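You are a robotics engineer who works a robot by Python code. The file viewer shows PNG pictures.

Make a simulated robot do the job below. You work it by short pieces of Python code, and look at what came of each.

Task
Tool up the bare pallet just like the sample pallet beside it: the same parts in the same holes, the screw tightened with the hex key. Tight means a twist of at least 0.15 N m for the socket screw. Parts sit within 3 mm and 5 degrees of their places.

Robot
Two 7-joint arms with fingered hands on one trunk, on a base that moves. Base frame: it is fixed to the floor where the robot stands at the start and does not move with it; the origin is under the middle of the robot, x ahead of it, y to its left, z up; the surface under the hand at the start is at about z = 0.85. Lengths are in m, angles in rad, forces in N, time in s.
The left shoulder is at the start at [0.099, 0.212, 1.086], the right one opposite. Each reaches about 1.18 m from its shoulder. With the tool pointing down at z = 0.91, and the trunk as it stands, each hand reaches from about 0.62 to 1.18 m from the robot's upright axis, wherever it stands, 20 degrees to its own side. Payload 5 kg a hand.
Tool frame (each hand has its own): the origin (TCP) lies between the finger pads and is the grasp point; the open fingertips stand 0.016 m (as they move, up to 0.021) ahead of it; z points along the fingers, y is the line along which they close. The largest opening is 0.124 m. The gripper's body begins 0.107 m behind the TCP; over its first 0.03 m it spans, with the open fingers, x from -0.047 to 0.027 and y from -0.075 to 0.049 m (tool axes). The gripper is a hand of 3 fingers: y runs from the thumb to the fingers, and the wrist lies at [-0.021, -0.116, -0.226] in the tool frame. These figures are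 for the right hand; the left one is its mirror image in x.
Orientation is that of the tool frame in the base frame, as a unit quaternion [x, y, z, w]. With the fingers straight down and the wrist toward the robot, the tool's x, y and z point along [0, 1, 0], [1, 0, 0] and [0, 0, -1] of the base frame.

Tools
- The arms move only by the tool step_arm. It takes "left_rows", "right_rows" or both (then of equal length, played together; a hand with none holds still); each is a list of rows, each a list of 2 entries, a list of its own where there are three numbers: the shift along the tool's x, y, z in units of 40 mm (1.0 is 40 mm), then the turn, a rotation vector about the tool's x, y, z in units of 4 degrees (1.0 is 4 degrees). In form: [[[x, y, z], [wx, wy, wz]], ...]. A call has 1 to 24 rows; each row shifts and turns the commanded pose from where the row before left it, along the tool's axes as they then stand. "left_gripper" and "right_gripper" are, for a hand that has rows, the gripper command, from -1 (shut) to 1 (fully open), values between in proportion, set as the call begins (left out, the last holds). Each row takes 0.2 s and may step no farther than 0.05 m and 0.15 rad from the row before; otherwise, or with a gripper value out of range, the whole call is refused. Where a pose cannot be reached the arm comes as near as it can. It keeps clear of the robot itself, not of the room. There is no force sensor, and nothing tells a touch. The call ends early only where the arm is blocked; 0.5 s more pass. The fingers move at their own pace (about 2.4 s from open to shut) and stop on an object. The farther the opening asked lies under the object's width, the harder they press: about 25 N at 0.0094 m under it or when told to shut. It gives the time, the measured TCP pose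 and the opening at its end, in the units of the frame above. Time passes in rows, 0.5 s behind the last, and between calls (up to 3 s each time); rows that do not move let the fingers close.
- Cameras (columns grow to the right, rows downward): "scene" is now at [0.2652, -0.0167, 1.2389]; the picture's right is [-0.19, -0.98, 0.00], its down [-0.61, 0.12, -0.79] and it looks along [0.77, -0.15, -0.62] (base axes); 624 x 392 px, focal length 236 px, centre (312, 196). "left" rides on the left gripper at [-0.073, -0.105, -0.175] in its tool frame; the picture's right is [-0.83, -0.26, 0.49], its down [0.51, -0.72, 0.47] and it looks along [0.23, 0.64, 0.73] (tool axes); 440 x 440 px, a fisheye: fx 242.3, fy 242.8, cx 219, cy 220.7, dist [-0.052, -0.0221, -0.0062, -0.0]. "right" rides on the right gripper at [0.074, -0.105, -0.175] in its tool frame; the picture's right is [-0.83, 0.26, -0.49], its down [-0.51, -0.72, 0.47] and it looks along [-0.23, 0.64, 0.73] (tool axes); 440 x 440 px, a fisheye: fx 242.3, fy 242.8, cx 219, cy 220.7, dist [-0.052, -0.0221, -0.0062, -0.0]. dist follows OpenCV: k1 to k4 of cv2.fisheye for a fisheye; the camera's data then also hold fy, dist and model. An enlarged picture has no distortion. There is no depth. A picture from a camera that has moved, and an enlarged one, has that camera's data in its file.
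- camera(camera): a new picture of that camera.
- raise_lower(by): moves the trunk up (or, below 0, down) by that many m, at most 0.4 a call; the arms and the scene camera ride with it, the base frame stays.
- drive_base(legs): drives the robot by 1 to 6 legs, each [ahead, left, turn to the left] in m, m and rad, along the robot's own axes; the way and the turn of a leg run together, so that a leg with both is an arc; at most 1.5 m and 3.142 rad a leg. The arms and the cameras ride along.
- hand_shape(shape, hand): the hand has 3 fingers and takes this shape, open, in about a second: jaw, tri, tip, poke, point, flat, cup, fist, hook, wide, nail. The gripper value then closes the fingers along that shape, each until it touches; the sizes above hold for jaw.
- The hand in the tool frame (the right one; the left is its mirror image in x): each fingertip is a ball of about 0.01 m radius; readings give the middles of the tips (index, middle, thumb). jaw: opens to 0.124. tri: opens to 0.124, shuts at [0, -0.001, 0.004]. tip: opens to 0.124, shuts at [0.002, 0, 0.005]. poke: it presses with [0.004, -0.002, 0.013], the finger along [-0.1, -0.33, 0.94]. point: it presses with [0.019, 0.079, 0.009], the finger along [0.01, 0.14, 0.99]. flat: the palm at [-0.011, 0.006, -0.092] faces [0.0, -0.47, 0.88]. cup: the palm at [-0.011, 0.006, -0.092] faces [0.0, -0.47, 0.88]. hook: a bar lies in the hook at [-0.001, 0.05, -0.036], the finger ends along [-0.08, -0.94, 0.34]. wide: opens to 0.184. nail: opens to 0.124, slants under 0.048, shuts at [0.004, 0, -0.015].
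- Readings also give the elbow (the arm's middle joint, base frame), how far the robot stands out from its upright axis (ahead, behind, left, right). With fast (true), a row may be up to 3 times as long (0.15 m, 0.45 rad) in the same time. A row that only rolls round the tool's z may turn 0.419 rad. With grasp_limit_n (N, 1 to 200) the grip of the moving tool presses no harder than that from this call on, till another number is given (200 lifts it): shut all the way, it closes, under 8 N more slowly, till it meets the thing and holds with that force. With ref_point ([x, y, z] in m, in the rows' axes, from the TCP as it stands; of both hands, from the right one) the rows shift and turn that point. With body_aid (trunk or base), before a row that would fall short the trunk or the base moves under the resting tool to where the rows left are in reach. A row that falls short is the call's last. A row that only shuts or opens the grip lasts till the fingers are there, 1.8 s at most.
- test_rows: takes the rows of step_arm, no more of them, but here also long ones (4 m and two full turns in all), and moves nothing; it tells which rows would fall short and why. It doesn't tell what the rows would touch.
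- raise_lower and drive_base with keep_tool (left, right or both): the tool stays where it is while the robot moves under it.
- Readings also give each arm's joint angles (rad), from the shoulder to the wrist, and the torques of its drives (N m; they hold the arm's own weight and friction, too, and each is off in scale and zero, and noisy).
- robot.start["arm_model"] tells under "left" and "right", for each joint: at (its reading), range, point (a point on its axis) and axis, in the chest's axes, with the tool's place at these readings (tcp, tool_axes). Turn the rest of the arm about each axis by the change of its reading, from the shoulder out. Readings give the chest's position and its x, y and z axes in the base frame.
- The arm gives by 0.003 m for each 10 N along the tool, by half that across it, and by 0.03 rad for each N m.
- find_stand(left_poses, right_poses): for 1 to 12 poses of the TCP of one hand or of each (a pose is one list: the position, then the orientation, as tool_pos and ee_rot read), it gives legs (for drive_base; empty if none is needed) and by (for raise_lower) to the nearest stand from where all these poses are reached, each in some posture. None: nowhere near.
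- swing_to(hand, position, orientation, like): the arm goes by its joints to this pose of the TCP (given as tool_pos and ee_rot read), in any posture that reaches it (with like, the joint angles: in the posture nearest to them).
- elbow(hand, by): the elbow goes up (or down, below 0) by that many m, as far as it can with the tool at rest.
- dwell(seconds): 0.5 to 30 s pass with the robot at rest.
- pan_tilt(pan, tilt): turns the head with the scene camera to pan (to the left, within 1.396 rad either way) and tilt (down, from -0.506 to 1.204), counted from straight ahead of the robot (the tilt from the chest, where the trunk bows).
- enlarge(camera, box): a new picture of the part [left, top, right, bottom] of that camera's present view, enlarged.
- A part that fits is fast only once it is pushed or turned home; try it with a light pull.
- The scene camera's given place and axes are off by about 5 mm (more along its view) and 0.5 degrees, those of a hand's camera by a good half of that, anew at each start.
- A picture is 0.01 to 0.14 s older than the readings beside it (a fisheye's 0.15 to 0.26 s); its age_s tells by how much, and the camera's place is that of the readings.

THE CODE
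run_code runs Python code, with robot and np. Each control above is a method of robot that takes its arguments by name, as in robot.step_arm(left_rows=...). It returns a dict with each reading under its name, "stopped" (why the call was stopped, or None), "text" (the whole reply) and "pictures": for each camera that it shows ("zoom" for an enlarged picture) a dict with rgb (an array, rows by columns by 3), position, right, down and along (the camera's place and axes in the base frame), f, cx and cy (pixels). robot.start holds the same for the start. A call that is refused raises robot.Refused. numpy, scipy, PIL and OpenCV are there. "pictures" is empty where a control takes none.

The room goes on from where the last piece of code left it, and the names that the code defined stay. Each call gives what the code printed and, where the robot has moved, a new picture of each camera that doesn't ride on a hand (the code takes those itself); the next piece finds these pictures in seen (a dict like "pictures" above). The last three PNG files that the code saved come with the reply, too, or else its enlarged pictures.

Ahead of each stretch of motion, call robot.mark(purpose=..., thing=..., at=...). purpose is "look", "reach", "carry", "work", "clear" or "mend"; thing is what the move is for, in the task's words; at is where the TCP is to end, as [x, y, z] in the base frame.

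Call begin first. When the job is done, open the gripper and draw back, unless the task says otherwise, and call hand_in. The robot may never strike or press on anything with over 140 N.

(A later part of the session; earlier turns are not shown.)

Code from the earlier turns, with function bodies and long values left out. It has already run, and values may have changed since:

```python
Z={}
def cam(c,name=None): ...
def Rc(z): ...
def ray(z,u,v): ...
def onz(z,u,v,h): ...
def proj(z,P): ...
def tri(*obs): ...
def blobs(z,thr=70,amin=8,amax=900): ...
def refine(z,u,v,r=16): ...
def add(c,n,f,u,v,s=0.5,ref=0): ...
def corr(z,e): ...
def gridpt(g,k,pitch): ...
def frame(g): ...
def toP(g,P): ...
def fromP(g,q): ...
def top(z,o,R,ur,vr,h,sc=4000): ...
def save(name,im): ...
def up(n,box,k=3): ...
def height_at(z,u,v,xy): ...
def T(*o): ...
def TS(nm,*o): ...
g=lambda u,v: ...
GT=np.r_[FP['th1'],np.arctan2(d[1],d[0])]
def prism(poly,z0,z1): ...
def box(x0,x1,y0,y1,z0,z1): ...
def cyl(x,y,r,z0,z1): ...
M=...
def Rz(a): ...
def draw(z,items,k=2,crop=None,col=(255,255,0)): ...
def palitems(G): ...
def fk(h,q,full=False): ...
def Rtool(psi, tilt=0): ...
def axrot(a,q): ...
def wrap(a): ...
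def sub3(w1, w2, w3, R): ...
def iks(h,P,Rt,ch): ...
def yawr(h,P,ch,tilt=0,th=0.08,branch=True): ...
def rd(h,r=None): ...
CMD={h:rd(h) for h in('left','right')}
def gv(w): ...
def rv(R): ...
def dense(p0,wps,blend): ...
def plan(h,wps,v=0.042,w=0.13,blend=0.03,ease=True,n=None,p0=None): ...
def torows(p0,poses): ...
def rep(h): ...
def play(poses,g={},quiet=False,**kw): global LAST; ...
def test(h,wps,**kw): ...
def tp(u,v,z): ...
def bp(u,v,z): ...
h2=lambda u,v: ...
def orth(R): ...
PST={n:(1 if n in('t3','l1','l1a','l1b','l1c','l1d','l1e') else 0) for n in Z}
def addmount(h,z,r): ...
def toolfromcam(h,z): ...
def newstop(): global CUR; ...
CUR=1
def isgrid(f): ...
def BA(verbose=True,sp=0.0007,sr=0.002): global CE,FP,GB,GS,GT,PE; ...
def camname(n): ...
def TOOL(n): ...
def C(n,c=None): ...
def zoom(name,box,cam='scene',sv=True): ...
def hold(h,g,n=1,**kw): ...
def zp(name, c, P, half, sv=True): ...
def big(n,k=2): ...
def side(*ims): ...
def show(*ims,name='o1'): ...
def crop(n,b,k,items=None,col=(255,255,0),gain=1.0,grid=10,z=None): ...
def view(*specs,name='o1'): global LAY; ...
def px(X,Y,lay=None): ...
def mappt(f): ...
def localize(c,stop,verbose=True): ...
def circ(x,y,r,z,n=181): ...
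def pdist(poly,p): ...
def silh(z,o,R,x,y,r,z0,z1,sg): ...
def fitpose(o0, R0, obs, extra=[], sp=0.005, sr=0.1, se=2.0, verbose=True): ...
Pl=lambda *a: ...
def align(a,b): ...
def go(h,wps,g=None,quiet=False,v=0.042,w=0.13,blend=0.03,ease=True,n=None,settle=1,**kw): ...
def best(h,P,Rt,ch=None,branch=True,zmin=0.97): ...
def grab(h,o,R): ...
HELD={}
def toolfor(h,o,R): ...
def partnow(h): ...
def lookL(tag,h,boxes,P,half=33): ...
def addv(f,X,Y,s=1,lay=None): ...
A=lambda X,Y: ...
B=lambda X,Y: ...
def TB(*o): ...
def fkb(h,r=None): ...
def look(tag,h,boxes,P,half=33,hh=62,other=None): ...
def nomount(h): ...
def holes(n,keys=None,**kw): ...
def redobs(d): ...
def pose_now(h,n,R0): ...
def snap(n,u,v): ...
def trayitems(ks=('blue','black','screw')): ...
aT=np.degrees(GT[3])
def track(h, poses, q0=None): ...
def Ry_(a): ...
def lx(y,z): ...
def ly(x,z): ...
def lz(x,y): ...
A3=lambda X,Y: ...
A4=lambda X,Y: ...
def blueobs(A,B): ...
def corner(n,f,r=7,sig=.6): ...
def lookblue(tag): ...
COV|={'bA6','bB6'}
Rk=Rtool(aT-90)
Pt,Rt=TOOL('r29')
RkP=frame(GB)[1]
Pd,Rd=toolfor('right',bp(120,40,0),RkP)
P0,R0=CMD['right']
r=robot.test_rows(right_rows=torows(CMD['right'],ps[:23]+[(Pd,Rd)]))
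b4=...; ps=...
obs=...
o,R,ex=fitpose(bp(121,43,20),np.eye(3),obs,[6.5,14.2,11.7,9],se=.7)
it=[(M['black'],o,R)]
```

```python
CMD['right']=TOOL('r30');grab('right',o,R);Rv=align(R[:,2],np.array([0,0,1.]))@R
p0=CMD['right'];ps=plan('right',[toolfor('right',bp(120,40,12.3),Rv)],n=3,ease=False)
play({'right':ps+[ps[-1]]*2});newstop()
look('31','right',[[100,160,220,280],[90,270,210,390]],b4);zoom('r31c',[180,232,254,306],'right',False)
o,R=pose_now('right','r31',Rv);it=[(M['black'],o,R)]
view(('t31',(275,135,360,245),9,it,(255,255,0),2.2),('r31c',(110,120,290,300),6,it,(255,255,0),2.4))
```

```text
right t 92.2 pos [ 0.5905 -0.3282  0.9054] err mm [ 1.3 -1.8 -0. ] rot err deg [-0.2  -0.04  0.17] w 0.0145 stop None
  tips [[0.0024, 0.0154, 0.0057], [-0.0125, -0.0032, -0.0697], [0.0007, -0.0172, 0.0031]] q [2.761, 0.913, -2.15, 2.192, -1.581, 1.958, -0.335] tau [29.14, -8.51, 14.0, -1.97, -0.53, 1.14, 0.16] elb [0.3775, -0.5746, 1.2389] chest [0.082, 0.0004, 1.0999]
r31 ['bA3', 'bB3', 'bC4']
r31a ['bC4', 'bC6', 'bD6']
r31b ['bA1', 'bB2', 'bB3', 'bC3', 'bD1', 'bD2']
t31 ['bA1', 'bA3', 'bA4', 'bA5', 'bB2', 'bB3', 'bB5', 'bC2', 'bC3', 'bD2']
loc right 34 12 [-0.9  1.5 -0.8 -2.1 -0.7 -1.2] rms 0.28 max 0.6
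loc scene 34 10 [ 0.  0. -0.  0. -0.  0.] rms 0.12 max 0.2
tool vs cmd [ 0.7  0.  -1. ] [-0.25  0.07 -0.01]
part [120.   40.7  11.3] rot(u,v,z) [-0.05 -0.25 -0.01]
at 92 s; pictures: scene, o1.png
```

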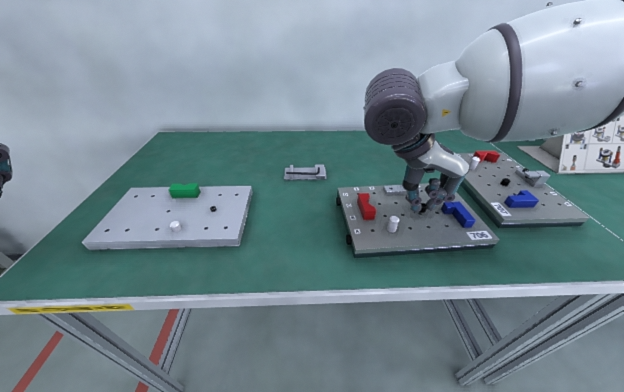

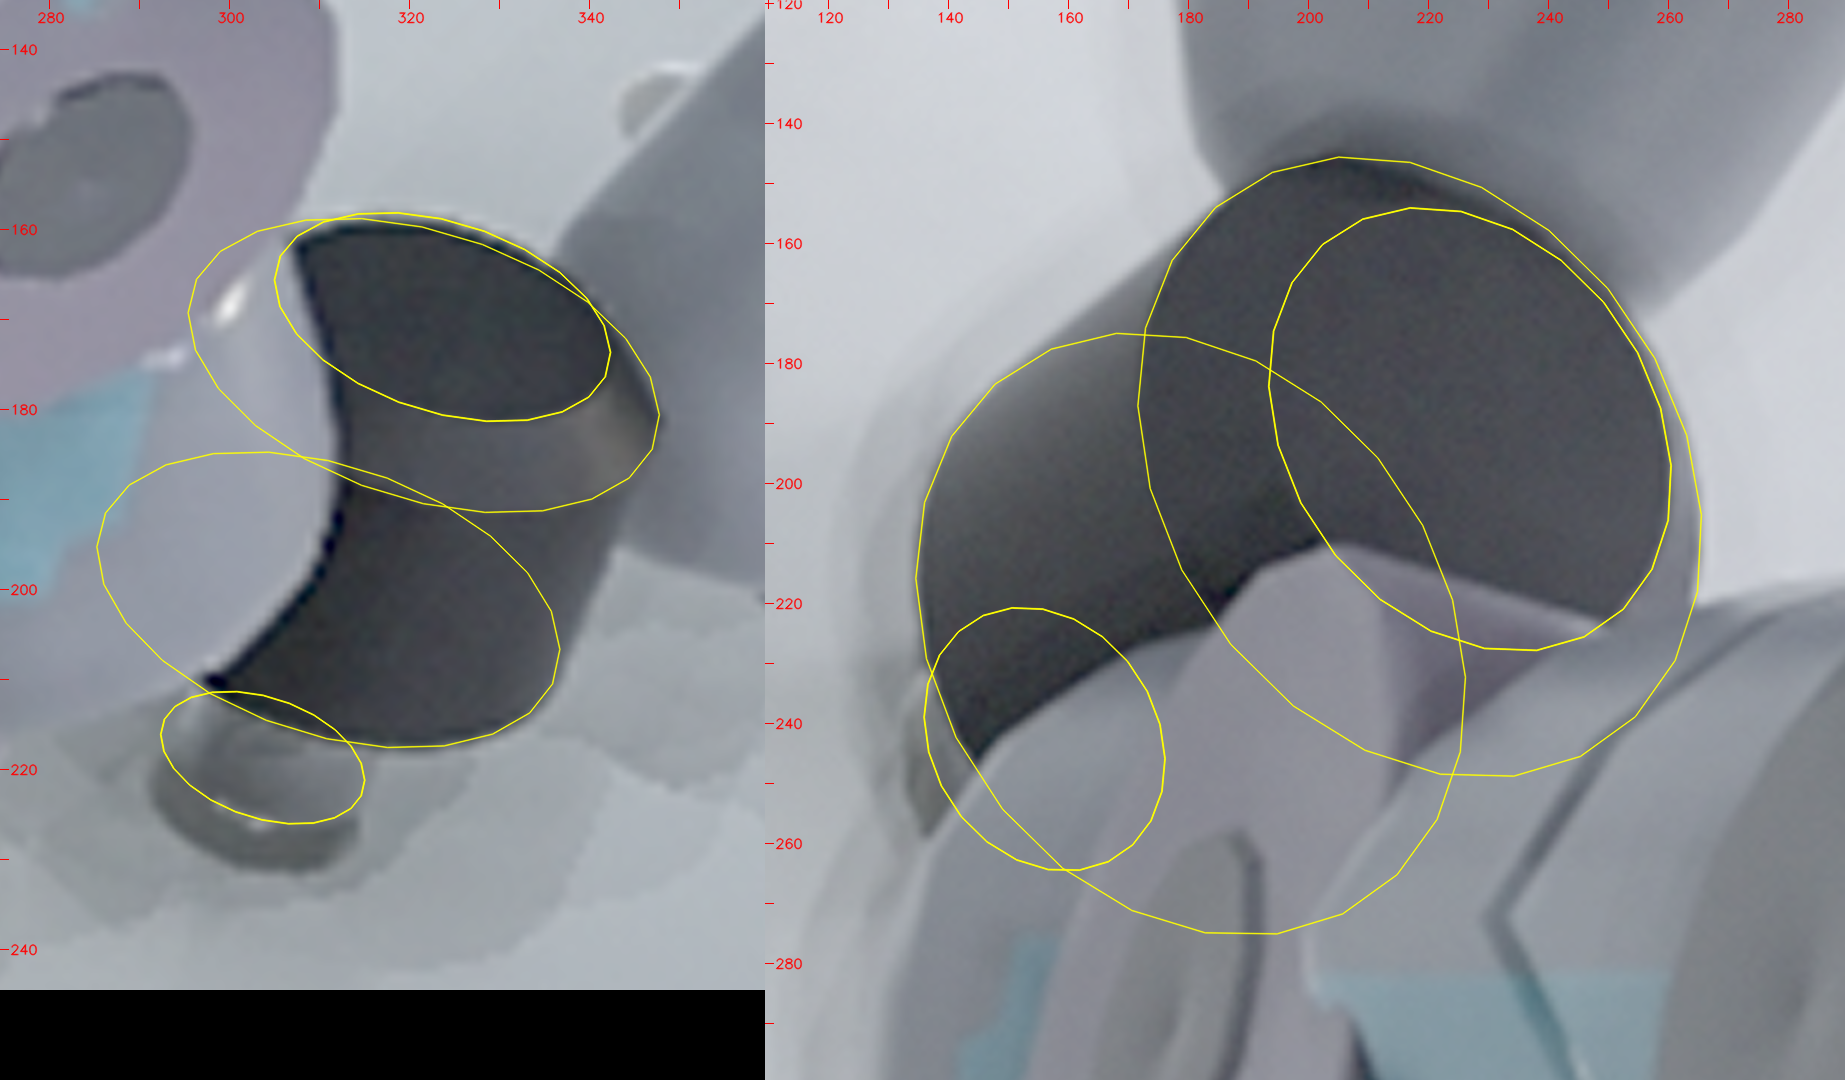

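```python
CMD['right']=TOOL('r31')
play({'right':[toolfor('right',bp(119.9,40,z),Rv) for z in(10.8,10,8.8,7,5,3,1.2,.3,.3,.3)]});newstop()
look('32','right',[[100,160,220,280],[90,270,210,390]],b4);zoom('r32c',[180,232,254,306],'right',False)
o,R=pose_now('right','r32',Rv);it=[(M['black'],bp(120,40,0),Rv)]
view(('t32',(265,155,350,265),9,it,(255,255,0),2.2),('r32c',(110,120,290,300),6,it,(255,255,0),2.4))
```

```text
right t 94.3 pos [ 0.588  -0.3266  0.8948] err mm [-1.2 -0.3  1.4] rot err deg [ 0.26 -0.06 -0.06] w 0.0147 stop None
  tips [[0.0024, 0.0154, 0.0057], [-0.0125, -0.0032, -0.0697], [0.0012, -0.0172, 0.0037]] q [2.772, 0.915, -2.169, 2.201, -1.583, 1.936, -0.328] tau [27.12, -9.22, 12.43, -1.14, -0.01, 0.57, 0.04] elb [0.3752, -0.5739, 1.2377] chest [0.0839, 0.0008, 1.0965]
r32 ['bB3', 'bC4']
r32a ['bC4', 'bC6', 'bD6']
r32b ['bB2', 'bB3', 'bC3', 'bD2']
t32 ['bA3', 'bA4', 'bA5', 'bB2', 'bB3', 'bB5', 'bC2', 'bC3', 'bD2']
loc right 35 9 [-0.6  2.  -1.1 -1.  -0.1  0.1] rms 0.28 max 0.6
loc scene 35 9 [ 0. -0. -0. -0. -0.  0.] rms 0.1 max 0.2
tool vs cmd [-1.   0.7  1.7] [ 0.33 -0.13  0.02]
part [119.2  38.9   2. ] rot(u,v,z) [0.09 0.35 0.02]
at 94 s; pictures: scene, o1.png
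```

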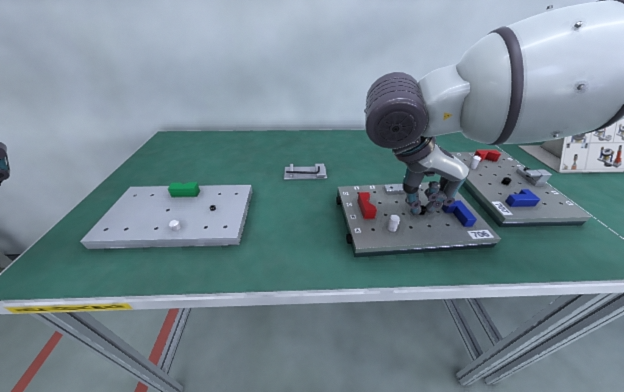

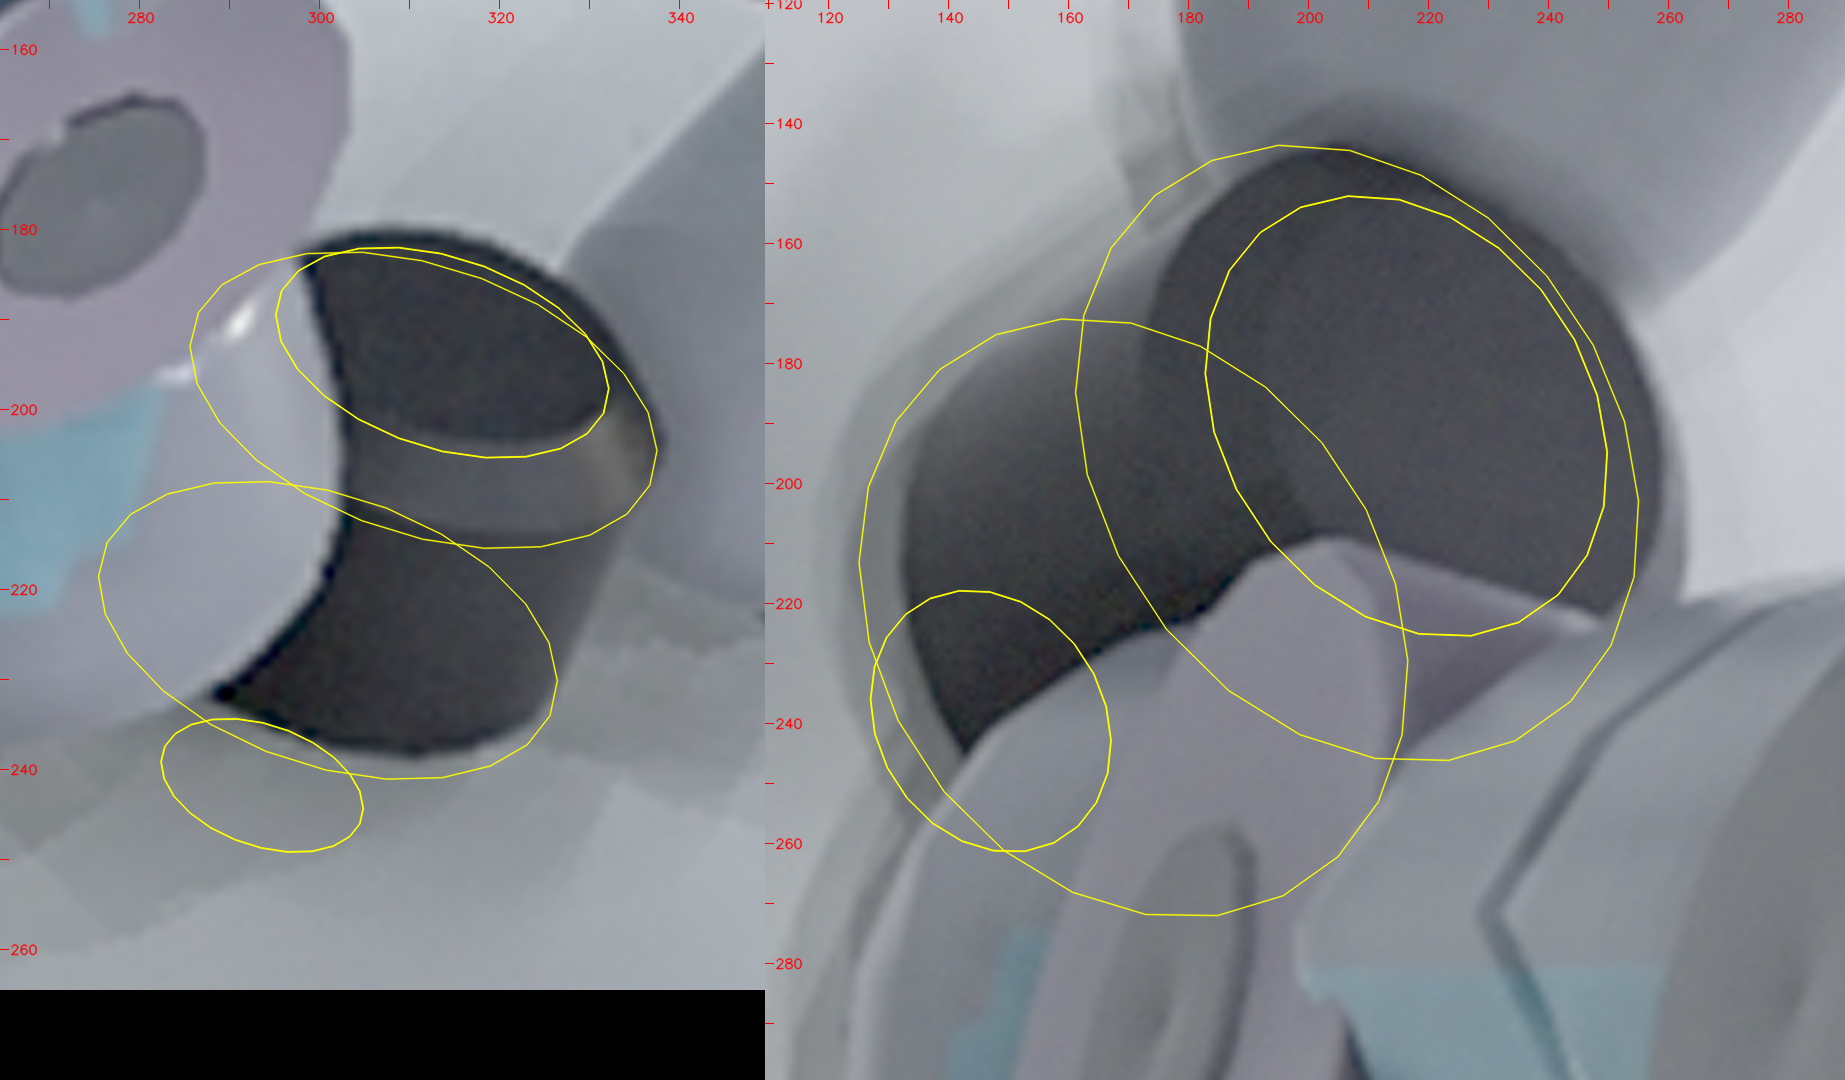

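```python
COV|={'bB4'}
P0,R0=CMD['right']
robot.mark(purpose='clear',thing='black button',at=(P0+[0,0,.065]).tolist())
play({'right':[(P0+[0,0,.0015],R0),(P0+[0,0,.0025],R0),(P0+[0,0,.0035],R0)]},{'right':gv(.028)},quiet=True)
go('right',[(P0+[0,0,.068],R0)],v=.025,settle=0,quiet=True)
gs=tp(-40,55,0)
robot.mark(purpose='reach',thing='socket screw',at=(gs+[0,0,.004]).tolist())
LAST=robot.hand_shape(shape='nail',hand='right');rep('right');newstop()
Rs=Rtool(aT)
wps=[(np.array([.66,-.1,.975]),Rtool(-50)),(gs+[0,-.02,.075],Rs),(gs+[0,0,.04],Rs)]
r=test('right',wps+[(gs,Rs)],w=.147)
zp('t33','scene',b4,33,False);holes('t33');localize('scene',CUR)
view(('t33',(230,130,400,290),6,[(M['black'],bp(120,40,0),Rv)],(255,255,0),1.8))
```

```text
right t 97.7 pos [ 0.5875 -0.3281  0.9623] err mm [-1.7 -1.8  0.9] rot err deg [0.26 0.05 0.05] w 0.1183 stop None
  tips [[0.0002, 0.0709, 0.003], [-0.0114, -0.0046, -0.0579], [0.0008, -0.0707, 0.0021]] q [2.855, 0.923, -2.114, 2.178, -1.501, 2.018, -0.387] tau [28.69, -11.31, 14.04, -3.86, -0.56, 1.14, 0.16] elb [0.359, -0.5757, 1.2615] chest [0.0826, 0.0004, 1.0969]
every row is in reach
right fingertips at the last pose, as now bent (base frame): [[0.763, 0.112, 0.871], [0.686, 0.112, 0.931], [0.622, 0.136, 0.872]]
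t33 ['bA3', 'bA4', 'bA5', 'bB2', 'bB3', 'bB5', 'bC2', 'bC3', 'bC4', 'bC5', 'bC6', 'bD2', 'bD6']
loc scene 37 13 [ 0.  -0.   0.  -0.1 -0.  -0. ] rms 0.08 max 0.2
at 98 s; pictures: scene, o1.png
```

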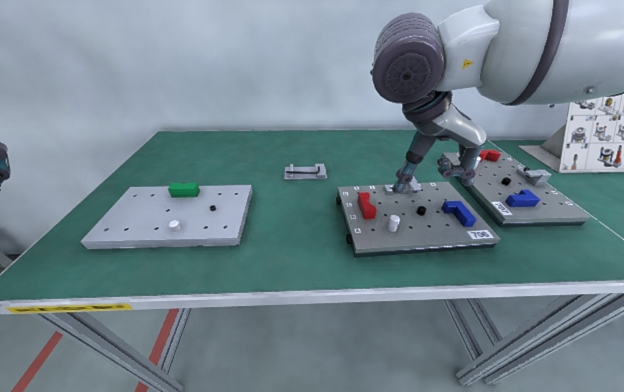

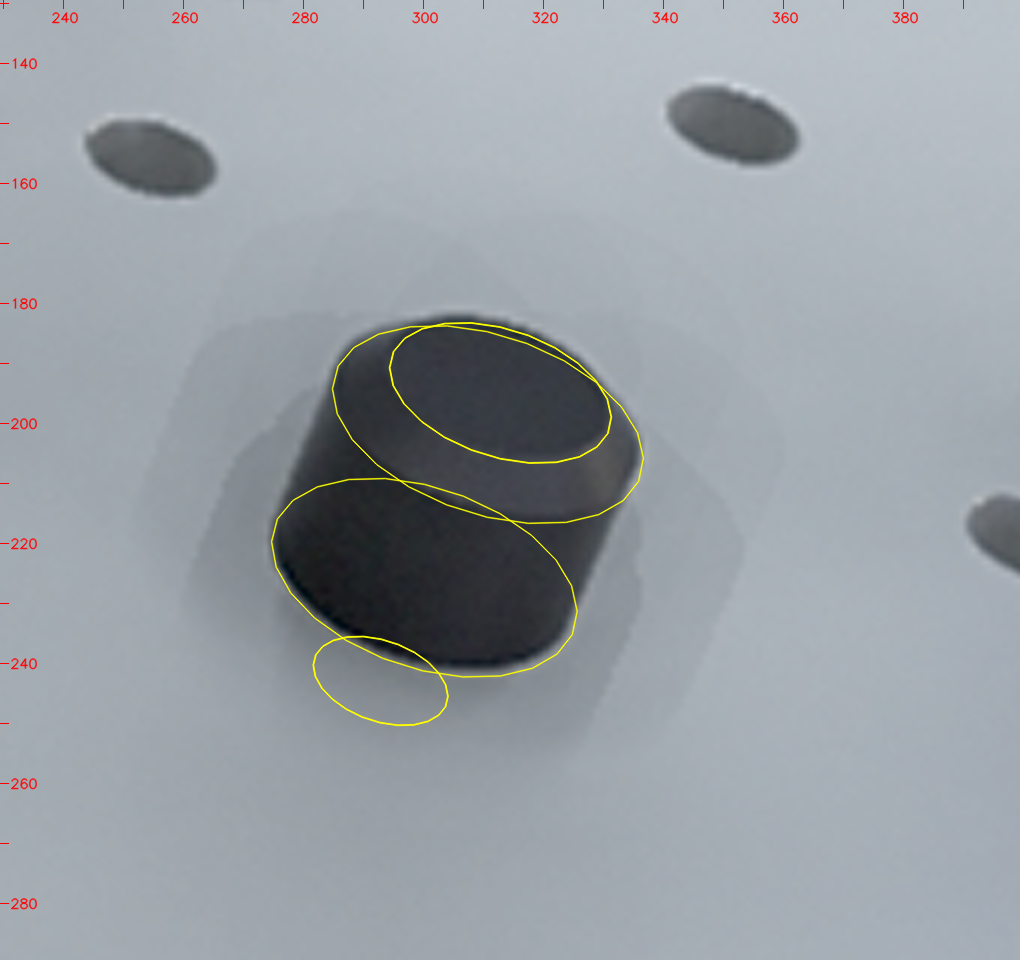

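```python
go('right',wps,g=gv(.024),w=.147,settle=3)
zp('t34','scene',gs+[0,0,.02],33,False);zp('r34','right',gs+[0,0,.02],50,False);zp('l34','left',gs+[0,0,.02],37,False)
zoom('r34a',[40,200,180,340],'right',False);zoom('r34b',[120,290,240,410],'right',False);zoom('l34b',[215,175,295,255],'left',False)
FP['th8']=tp(-40.1,0,0)
for n in('t34','r34','r34a','r34b','l34','l34b'): holes(n,keys=['th1','th2','th3','th6','th7','th8'])
for c in('right','scene','left'): localize(c,CUR)
print(TOOL('r34')[0],CMD['right'][0],np.degrees(rv(TOOL('r34')[1]@Rs.T)))
view(('t34',(100,50,560,392),2,trayitems(['screw'])),('r34',(0,0,440,440),2,trayitems(['screw'])));view(('l34',(0,0,440,440),3,trayitems(['screw'])),name='o2')
```

```text
right t 101.3 pos [0.6907 0.1232 0.9146] err mm [-3.8 -0.7  1.5] rot err deg [-0.07  0.09  0.05] w 0.0237 stop None
  tips [[0.0053, 0.0223, -0.0137], [-0.013, -0.0047, -0.0574], [0.0034, -0.0214, -0.0169]] q [2.576, 0.272, -1.836, 1.934, -1.922, 1.454, -1.281] tau [38.47, 3.61, 16.53, -3.8, -1.1, 0.13, 0.1] elb [0.5382, -0.3055, 1.2461] chest [0.083, -0.0002, 1.0955]
t34 ['th1', 'th3', 'th6', 'th7', 'th8']
r34 ['th6']
r34a ['th2', 'th3']
r34b ['th1', 'th8']
l34 ['th1', 'th6', 'th8']
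l34b ['th2', 'th3']
loc right 38 5 [-1.7  0.1  0.  -0.9 -0.5 -0.7] rms 0.36 max 0.7
loc scene 38 5 [-0.1 -0.   0.   0.   0.1 -0.2] rms 0.26 max 0.4
loc left 38 5 [-0.5 -0.6  0.  -2.6 -0.1 -0.8] rms 0.26 max 0.5
[0.6901 0.1236 0.9141] [0.6945 0.1239 0.9131] [ 0.0052  0.1276 -0.1075]
at 101 s; pictures: scene, o1.png, o2.png
```

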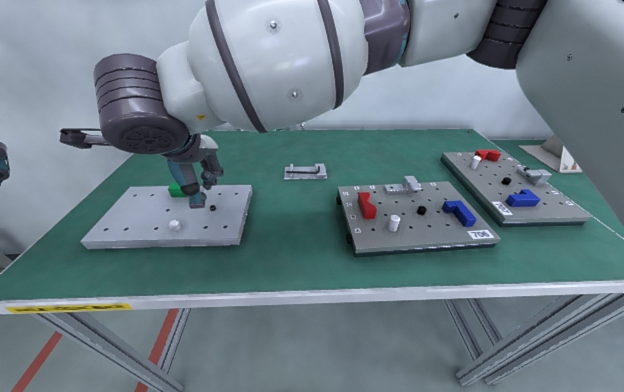

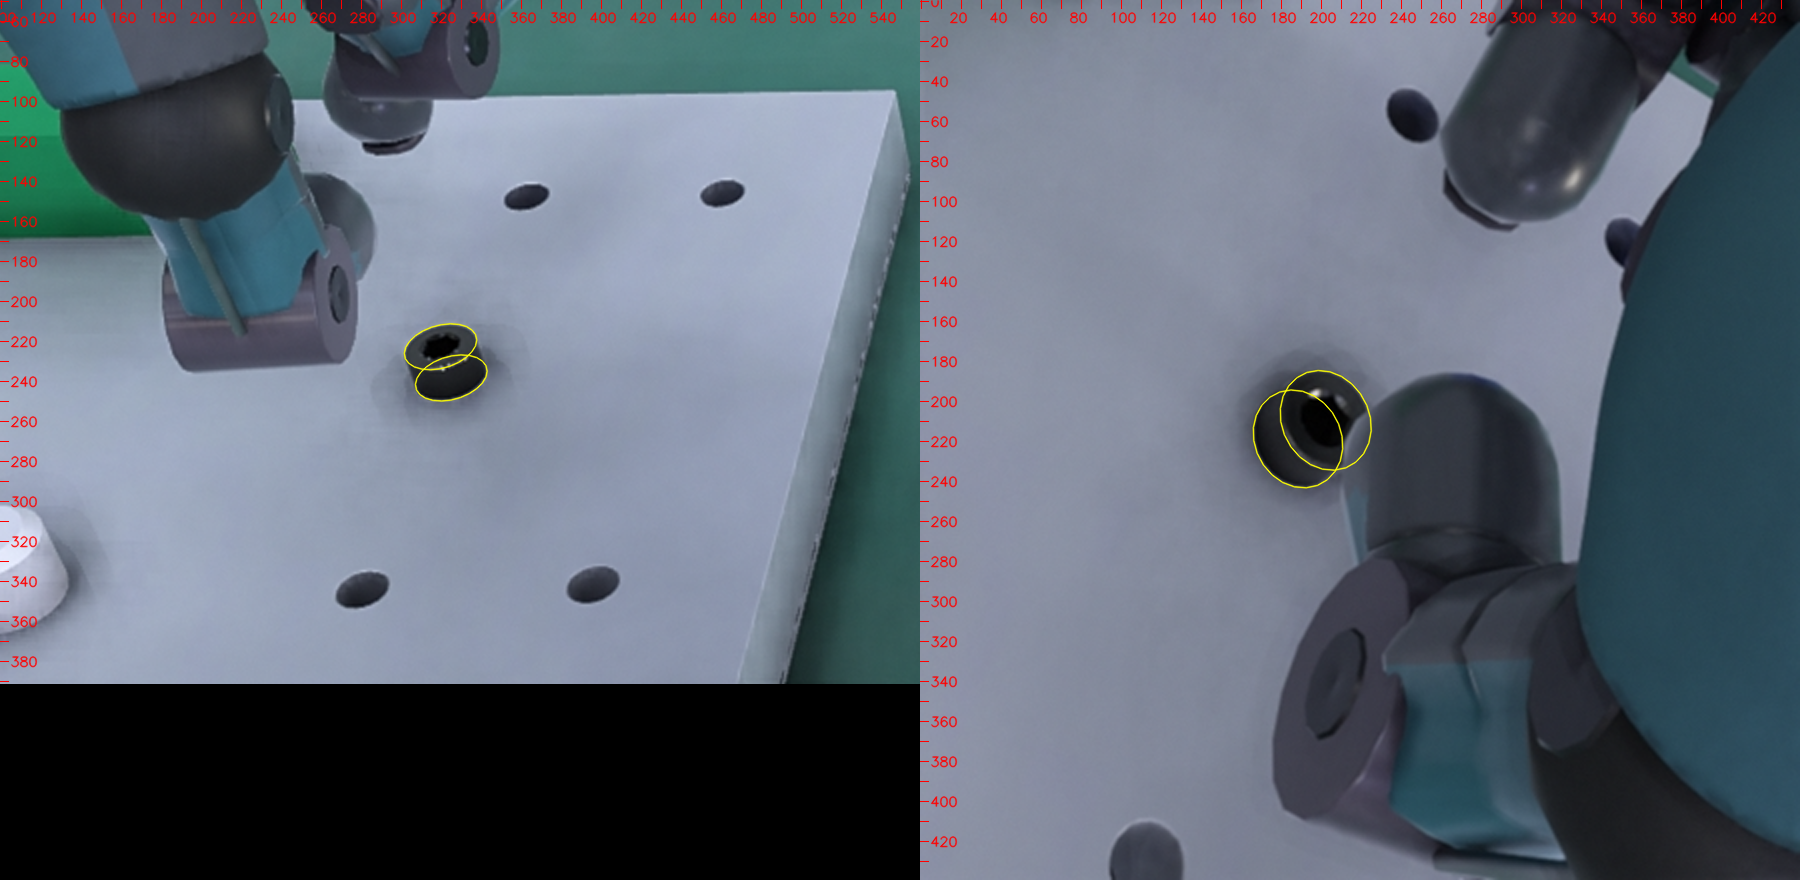

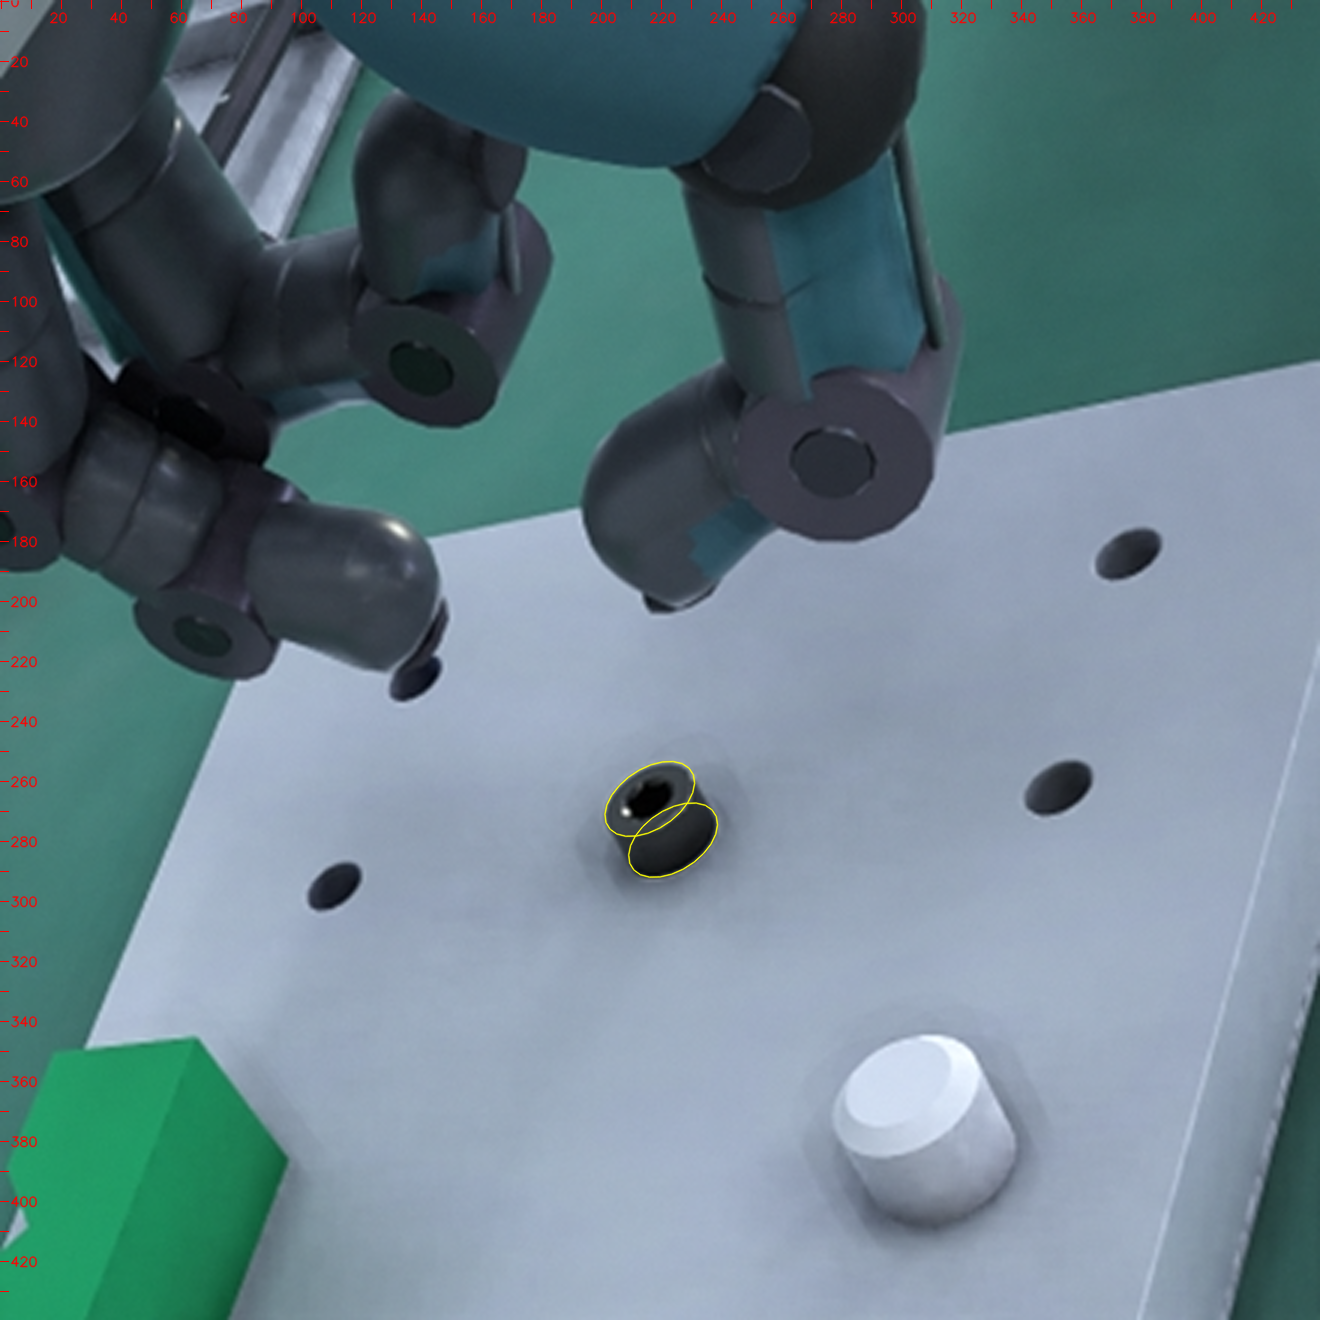

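```python
view(('l34',(100,140,260,240),6,None,None,1.5),('r34',(245,40,345,130),5,None,None,1.5),('t34',(250,80,340,140),5,None,None,1.5))
Pt,Rt=TOOL('r34')
P,e=T(('l34',428/3,640/3),('r34',(1478-920)/2,215/2),('t34',100+391/2,50+153/2));print((P-Pt)@Rt,e)
P,e=T(('l34',368/3,588/3),('r34',(1526-920)/2,140/2),('t34',100+377/2,50+90/2));print('index ball',(P-Pt)@Rt,e)
P,e=T(('l34',665/3,515/3),('r34',(1457-920)/2,470/2));print('thumb ball',(P-Pt)@Rt,e)
o_,d_=ray(C('l34'),648/3,604/3);o_=(o_-Pt)@Rt;d_=d_@Rt
for x in(.004,.008,0): print('thumb nail',o_+d_*(x-o_[0])/d_[0])
```

```text
[ 0.0044  0.0184 -0.0028] [0.0008, 0.0008, 0.0005]
index ball [ 0.0055  0.0225 -0.0138] [0.0003, 0.0003, 0.0001]
thumb ball [ 0.0012 -0.0181 -0.0122] [0.0002, 0.0002]
thumb nail [ 0.004  -0.0122 -0.0018]
thumb nail [ 0.008  -0.015  -0.0052]
thumb nail [ 0.     -0.0094  0.0017]
at 101 s; pictures: o1.png
```

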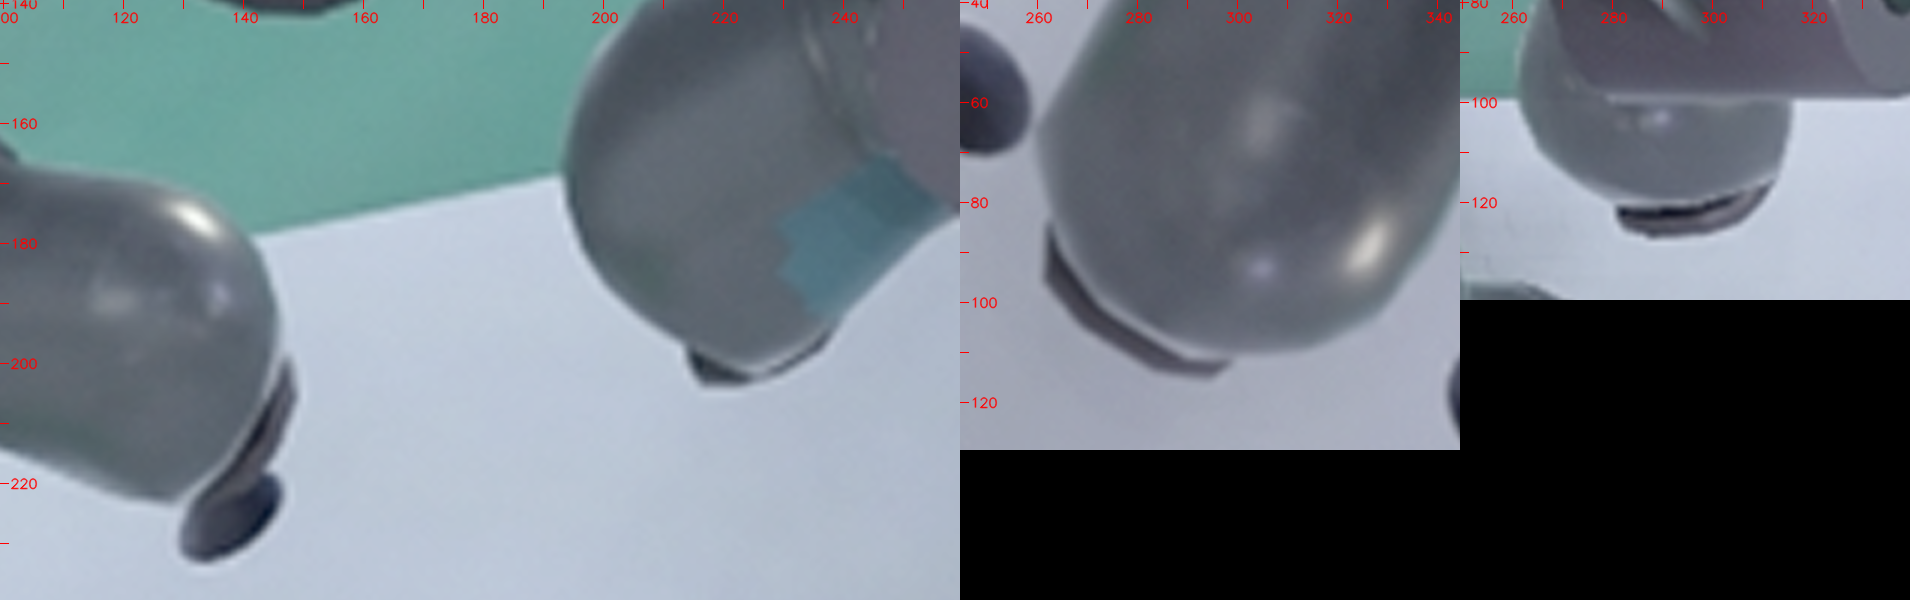

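```python
CMD['right']=TOOL('r34')
import inspect
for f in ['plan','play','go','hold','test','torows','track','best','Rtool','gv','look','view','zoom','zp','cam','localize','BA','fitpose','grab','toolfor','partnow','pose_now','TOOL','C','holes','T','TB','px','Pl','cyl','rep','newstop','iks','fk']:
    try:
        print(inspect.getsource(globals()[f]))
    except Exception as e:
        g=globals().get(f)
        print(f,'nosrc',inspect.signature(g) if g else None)
print(CMD['right'])
print([k for k in Z.keys()][-30:])
```

```text
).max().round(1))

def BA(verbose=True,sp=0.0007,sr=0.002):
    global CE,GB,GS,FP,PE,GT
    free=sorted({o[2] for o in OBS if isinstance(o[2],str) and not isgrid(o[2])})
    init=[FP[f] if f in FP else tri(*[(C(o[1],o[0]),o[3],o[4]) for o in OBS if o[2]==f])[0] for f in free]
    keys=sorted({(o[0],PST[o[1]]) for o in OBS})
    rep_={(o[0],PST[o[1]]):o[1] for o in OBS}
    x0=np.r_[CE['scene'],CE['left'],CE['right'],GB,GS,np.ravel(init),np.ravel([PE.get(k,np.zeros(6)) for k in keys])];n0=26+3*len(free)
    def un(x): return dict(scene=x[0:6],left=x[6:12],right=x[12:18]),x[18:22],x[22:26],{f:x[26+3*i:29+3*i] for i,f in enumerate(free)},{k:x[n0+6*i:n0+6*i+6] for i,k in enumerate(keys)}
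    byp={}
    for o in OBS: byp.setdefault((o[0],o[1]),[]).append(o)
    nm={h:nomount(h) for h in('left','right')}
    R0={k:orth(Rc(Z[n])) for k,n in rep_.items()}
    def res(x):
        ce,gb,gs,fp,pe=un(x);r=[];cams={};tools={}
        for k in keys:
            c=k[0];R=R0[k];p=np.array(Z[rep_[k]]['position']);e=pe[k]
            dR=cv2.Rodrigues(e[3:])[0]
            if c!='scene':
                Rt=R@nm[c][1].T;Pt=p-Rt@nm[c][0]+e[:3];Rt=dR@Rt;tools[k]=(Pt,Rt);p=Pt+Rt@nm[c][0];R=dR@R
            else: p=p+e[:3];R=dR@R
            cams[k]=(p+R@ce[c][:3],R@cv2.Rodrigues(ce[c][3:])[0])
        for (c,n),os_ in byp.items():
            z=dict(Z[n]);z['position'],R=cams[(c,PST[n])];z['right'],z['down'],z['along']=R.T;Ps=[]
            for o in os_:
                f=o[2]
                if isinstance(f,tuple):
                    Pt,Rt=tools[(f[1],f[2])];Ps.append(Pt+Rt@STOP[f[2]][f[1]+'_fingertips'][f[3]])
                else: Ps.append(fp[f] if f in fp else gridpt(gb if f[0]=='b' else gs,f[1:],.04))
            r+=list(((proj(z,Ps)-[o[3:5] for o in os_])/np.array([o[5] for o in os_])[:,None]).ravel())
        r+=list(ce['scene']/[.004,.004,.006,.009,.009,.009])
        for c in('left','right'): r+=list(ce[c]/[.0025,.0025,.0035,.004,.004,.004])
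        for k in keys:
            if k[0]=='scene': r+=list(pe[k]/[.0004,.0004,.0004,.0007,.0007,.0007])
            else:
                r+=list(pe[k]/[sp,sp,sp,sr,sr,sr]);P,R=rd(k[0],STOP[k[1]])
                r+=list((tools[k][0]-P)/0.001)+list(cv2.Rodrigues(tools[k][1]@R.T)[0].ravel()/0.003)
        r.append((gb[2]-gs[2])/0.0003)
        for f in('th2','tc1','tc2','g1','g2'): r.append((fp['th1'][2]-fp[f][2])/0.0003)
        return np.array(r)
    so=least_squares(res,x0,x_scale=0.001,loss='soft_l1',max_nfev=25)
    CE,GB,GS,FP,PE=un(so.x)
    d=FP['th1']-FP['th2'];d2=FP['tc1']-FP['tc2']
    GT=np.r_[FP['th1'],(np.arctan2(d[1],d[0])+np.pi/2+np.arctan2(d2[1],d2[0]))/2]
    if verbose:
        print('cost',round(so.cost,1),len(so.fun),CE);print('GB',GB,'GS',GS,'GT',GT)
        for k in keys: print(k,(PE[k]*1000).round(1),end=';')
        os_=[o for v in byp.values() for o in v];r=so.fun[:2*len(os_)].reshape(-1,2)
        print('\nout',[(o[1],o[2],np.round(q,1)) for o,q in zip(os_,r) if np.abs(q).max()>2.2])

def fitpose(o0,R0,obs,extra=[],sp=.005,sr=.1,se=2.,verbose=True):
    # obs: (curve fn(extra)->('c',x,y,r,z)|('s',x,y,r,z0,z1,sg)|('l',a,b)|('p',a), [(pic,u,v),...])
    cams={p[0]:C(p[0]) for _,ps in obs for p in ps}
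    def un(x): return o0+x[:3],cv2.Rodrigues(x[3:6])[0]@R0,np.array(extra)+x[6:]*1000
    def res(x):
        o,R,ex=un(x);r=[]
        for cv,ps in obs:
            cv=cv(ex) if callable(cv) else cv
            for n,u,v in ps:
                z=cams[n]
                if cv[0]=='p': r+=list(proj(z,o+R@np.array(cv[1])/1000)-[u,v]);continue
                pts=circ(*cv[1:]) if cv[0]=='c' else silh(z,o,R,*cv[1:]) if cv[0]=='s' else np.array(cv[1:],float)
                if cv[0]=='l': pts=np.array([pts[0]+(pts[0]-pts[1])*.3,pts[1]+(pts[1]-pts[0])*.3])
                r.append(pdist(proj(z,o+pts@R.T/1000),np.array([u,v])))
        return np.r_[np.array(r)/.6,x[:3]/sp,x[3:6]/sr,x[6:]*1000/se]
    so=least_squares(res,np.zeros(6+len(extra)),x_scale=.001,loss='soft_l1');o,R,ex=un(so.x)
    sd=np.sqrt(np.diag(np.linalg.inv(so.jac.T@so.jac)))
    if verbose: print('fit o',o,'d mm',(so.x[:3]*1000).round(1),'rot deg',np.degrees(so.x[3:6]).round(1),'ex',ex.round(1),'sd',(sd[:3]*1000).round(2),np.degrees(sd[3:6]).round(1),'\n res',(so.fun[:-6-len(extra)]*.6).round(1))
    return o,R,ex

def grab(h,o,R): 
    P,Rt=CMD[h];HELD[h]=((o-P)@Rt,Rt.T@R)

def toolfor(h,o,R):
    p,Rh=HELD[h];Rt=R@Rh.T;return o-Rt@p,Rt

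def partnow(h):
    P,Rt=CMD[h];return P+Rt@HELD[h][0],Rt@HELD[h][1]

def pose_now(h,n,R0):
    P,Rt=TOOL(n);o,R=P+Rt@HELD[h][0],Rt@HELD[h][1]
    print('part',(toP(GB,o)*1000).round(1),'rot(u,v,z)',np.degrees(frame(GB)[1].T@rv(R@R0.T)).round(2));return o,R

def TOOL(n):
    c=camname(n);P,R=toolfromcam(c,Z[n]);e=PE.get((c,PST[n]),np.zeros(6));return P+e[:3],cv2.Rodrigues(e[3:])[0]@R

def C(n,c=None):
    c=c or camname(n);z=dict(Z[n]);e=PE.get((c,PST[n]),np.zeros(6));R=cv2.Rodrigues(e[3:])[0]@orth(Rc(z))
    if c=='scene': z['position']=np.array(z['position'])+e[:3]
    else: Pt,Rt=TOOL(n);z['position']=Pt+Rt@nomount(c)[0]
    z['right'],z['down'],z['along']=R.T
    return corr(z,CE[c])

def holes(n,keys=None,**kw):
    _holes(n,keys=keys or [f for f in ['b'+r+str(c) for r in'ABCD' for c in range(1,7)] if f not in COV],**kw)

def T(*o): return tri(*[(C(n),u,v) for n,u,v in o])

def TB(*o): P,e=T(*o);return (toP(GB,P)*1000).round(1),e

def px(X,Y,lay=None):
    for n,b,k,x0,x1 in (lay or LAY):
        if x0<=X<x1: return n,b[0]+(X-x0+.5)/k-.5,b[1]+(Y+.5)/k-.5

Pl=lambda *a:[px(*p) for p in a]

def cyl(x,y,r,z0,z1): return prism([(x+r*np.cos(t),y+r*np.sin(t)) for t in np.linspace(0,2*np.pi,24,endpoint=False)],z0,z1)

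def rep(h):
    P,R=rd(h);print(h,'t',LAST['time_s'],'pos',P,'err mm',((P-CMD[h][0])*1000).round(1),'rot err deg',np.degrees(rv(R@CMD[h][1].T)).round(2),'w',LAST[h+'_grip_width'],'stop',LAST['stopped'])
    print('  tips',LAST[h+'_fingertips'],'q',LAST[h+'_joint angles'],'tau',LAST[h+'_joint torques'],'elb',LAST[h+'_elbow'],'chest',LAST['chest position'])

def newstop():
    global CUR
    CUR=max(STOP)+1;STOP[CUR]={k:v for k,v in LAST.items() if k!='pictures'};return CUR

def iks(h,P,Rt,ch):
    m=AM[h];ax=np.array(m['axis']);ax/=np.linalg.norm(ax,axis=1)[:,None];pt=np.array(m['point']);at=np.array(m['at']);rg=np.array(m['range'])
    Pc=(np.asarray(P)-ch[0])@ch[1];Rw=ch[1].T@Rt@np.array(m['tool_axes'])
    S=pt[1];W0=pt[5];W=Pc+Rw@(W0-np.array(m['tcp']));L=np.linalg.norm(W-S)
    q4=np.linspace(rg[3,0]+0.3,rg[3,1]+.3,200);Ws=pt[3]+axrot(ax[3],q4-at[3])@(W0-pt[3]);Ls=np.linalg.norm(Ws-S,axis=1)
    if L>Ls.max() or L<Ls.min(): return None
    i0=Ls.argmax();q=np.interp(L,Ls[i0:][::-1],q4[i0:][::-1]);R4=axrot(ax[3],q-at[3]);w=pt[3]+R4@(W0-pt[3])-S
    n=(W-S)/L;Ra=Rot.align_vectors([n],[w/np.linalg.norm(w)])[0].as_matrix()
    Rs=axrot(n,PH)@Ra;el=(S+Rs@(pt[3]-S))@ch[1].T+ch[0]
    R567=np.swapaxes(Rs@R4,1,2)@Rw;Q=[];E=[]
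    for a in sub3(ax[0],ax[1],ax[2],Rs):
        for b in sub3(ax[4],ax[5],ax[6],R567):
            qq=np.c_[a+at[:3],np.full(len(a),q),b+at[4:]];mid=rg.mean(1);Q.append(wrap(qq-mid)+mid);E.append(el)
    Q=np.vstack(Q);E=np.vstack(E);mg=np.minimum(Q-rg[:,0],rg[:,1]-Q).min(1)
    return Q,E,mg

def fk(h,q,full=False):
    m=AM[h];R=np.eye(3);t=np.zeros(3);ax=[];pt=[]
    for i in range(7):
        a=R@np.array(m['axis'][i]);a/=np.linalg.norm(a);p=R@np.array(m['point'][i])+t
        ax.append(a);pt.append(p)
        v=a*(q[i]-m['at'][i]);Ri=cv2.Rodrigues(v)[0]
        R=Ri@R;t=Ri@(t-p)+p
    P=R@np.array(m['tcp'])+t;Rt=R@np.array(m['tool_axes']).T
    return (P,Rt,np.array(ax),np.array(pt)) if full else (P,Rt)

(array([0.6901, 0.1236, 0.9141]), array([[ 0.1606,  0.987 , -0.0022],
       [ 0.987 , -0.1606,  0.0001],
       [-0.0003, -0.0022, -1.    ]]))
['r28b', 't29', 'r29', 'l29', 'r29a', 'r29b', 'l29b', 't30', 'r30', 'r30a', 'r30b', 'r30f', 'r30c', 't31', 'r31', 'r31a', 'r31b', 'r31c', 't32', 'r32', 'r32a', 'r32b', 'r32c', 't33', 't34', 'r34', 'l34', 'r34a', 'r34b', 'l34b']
at 101 s; pictures: none, as the robot has not moved
```

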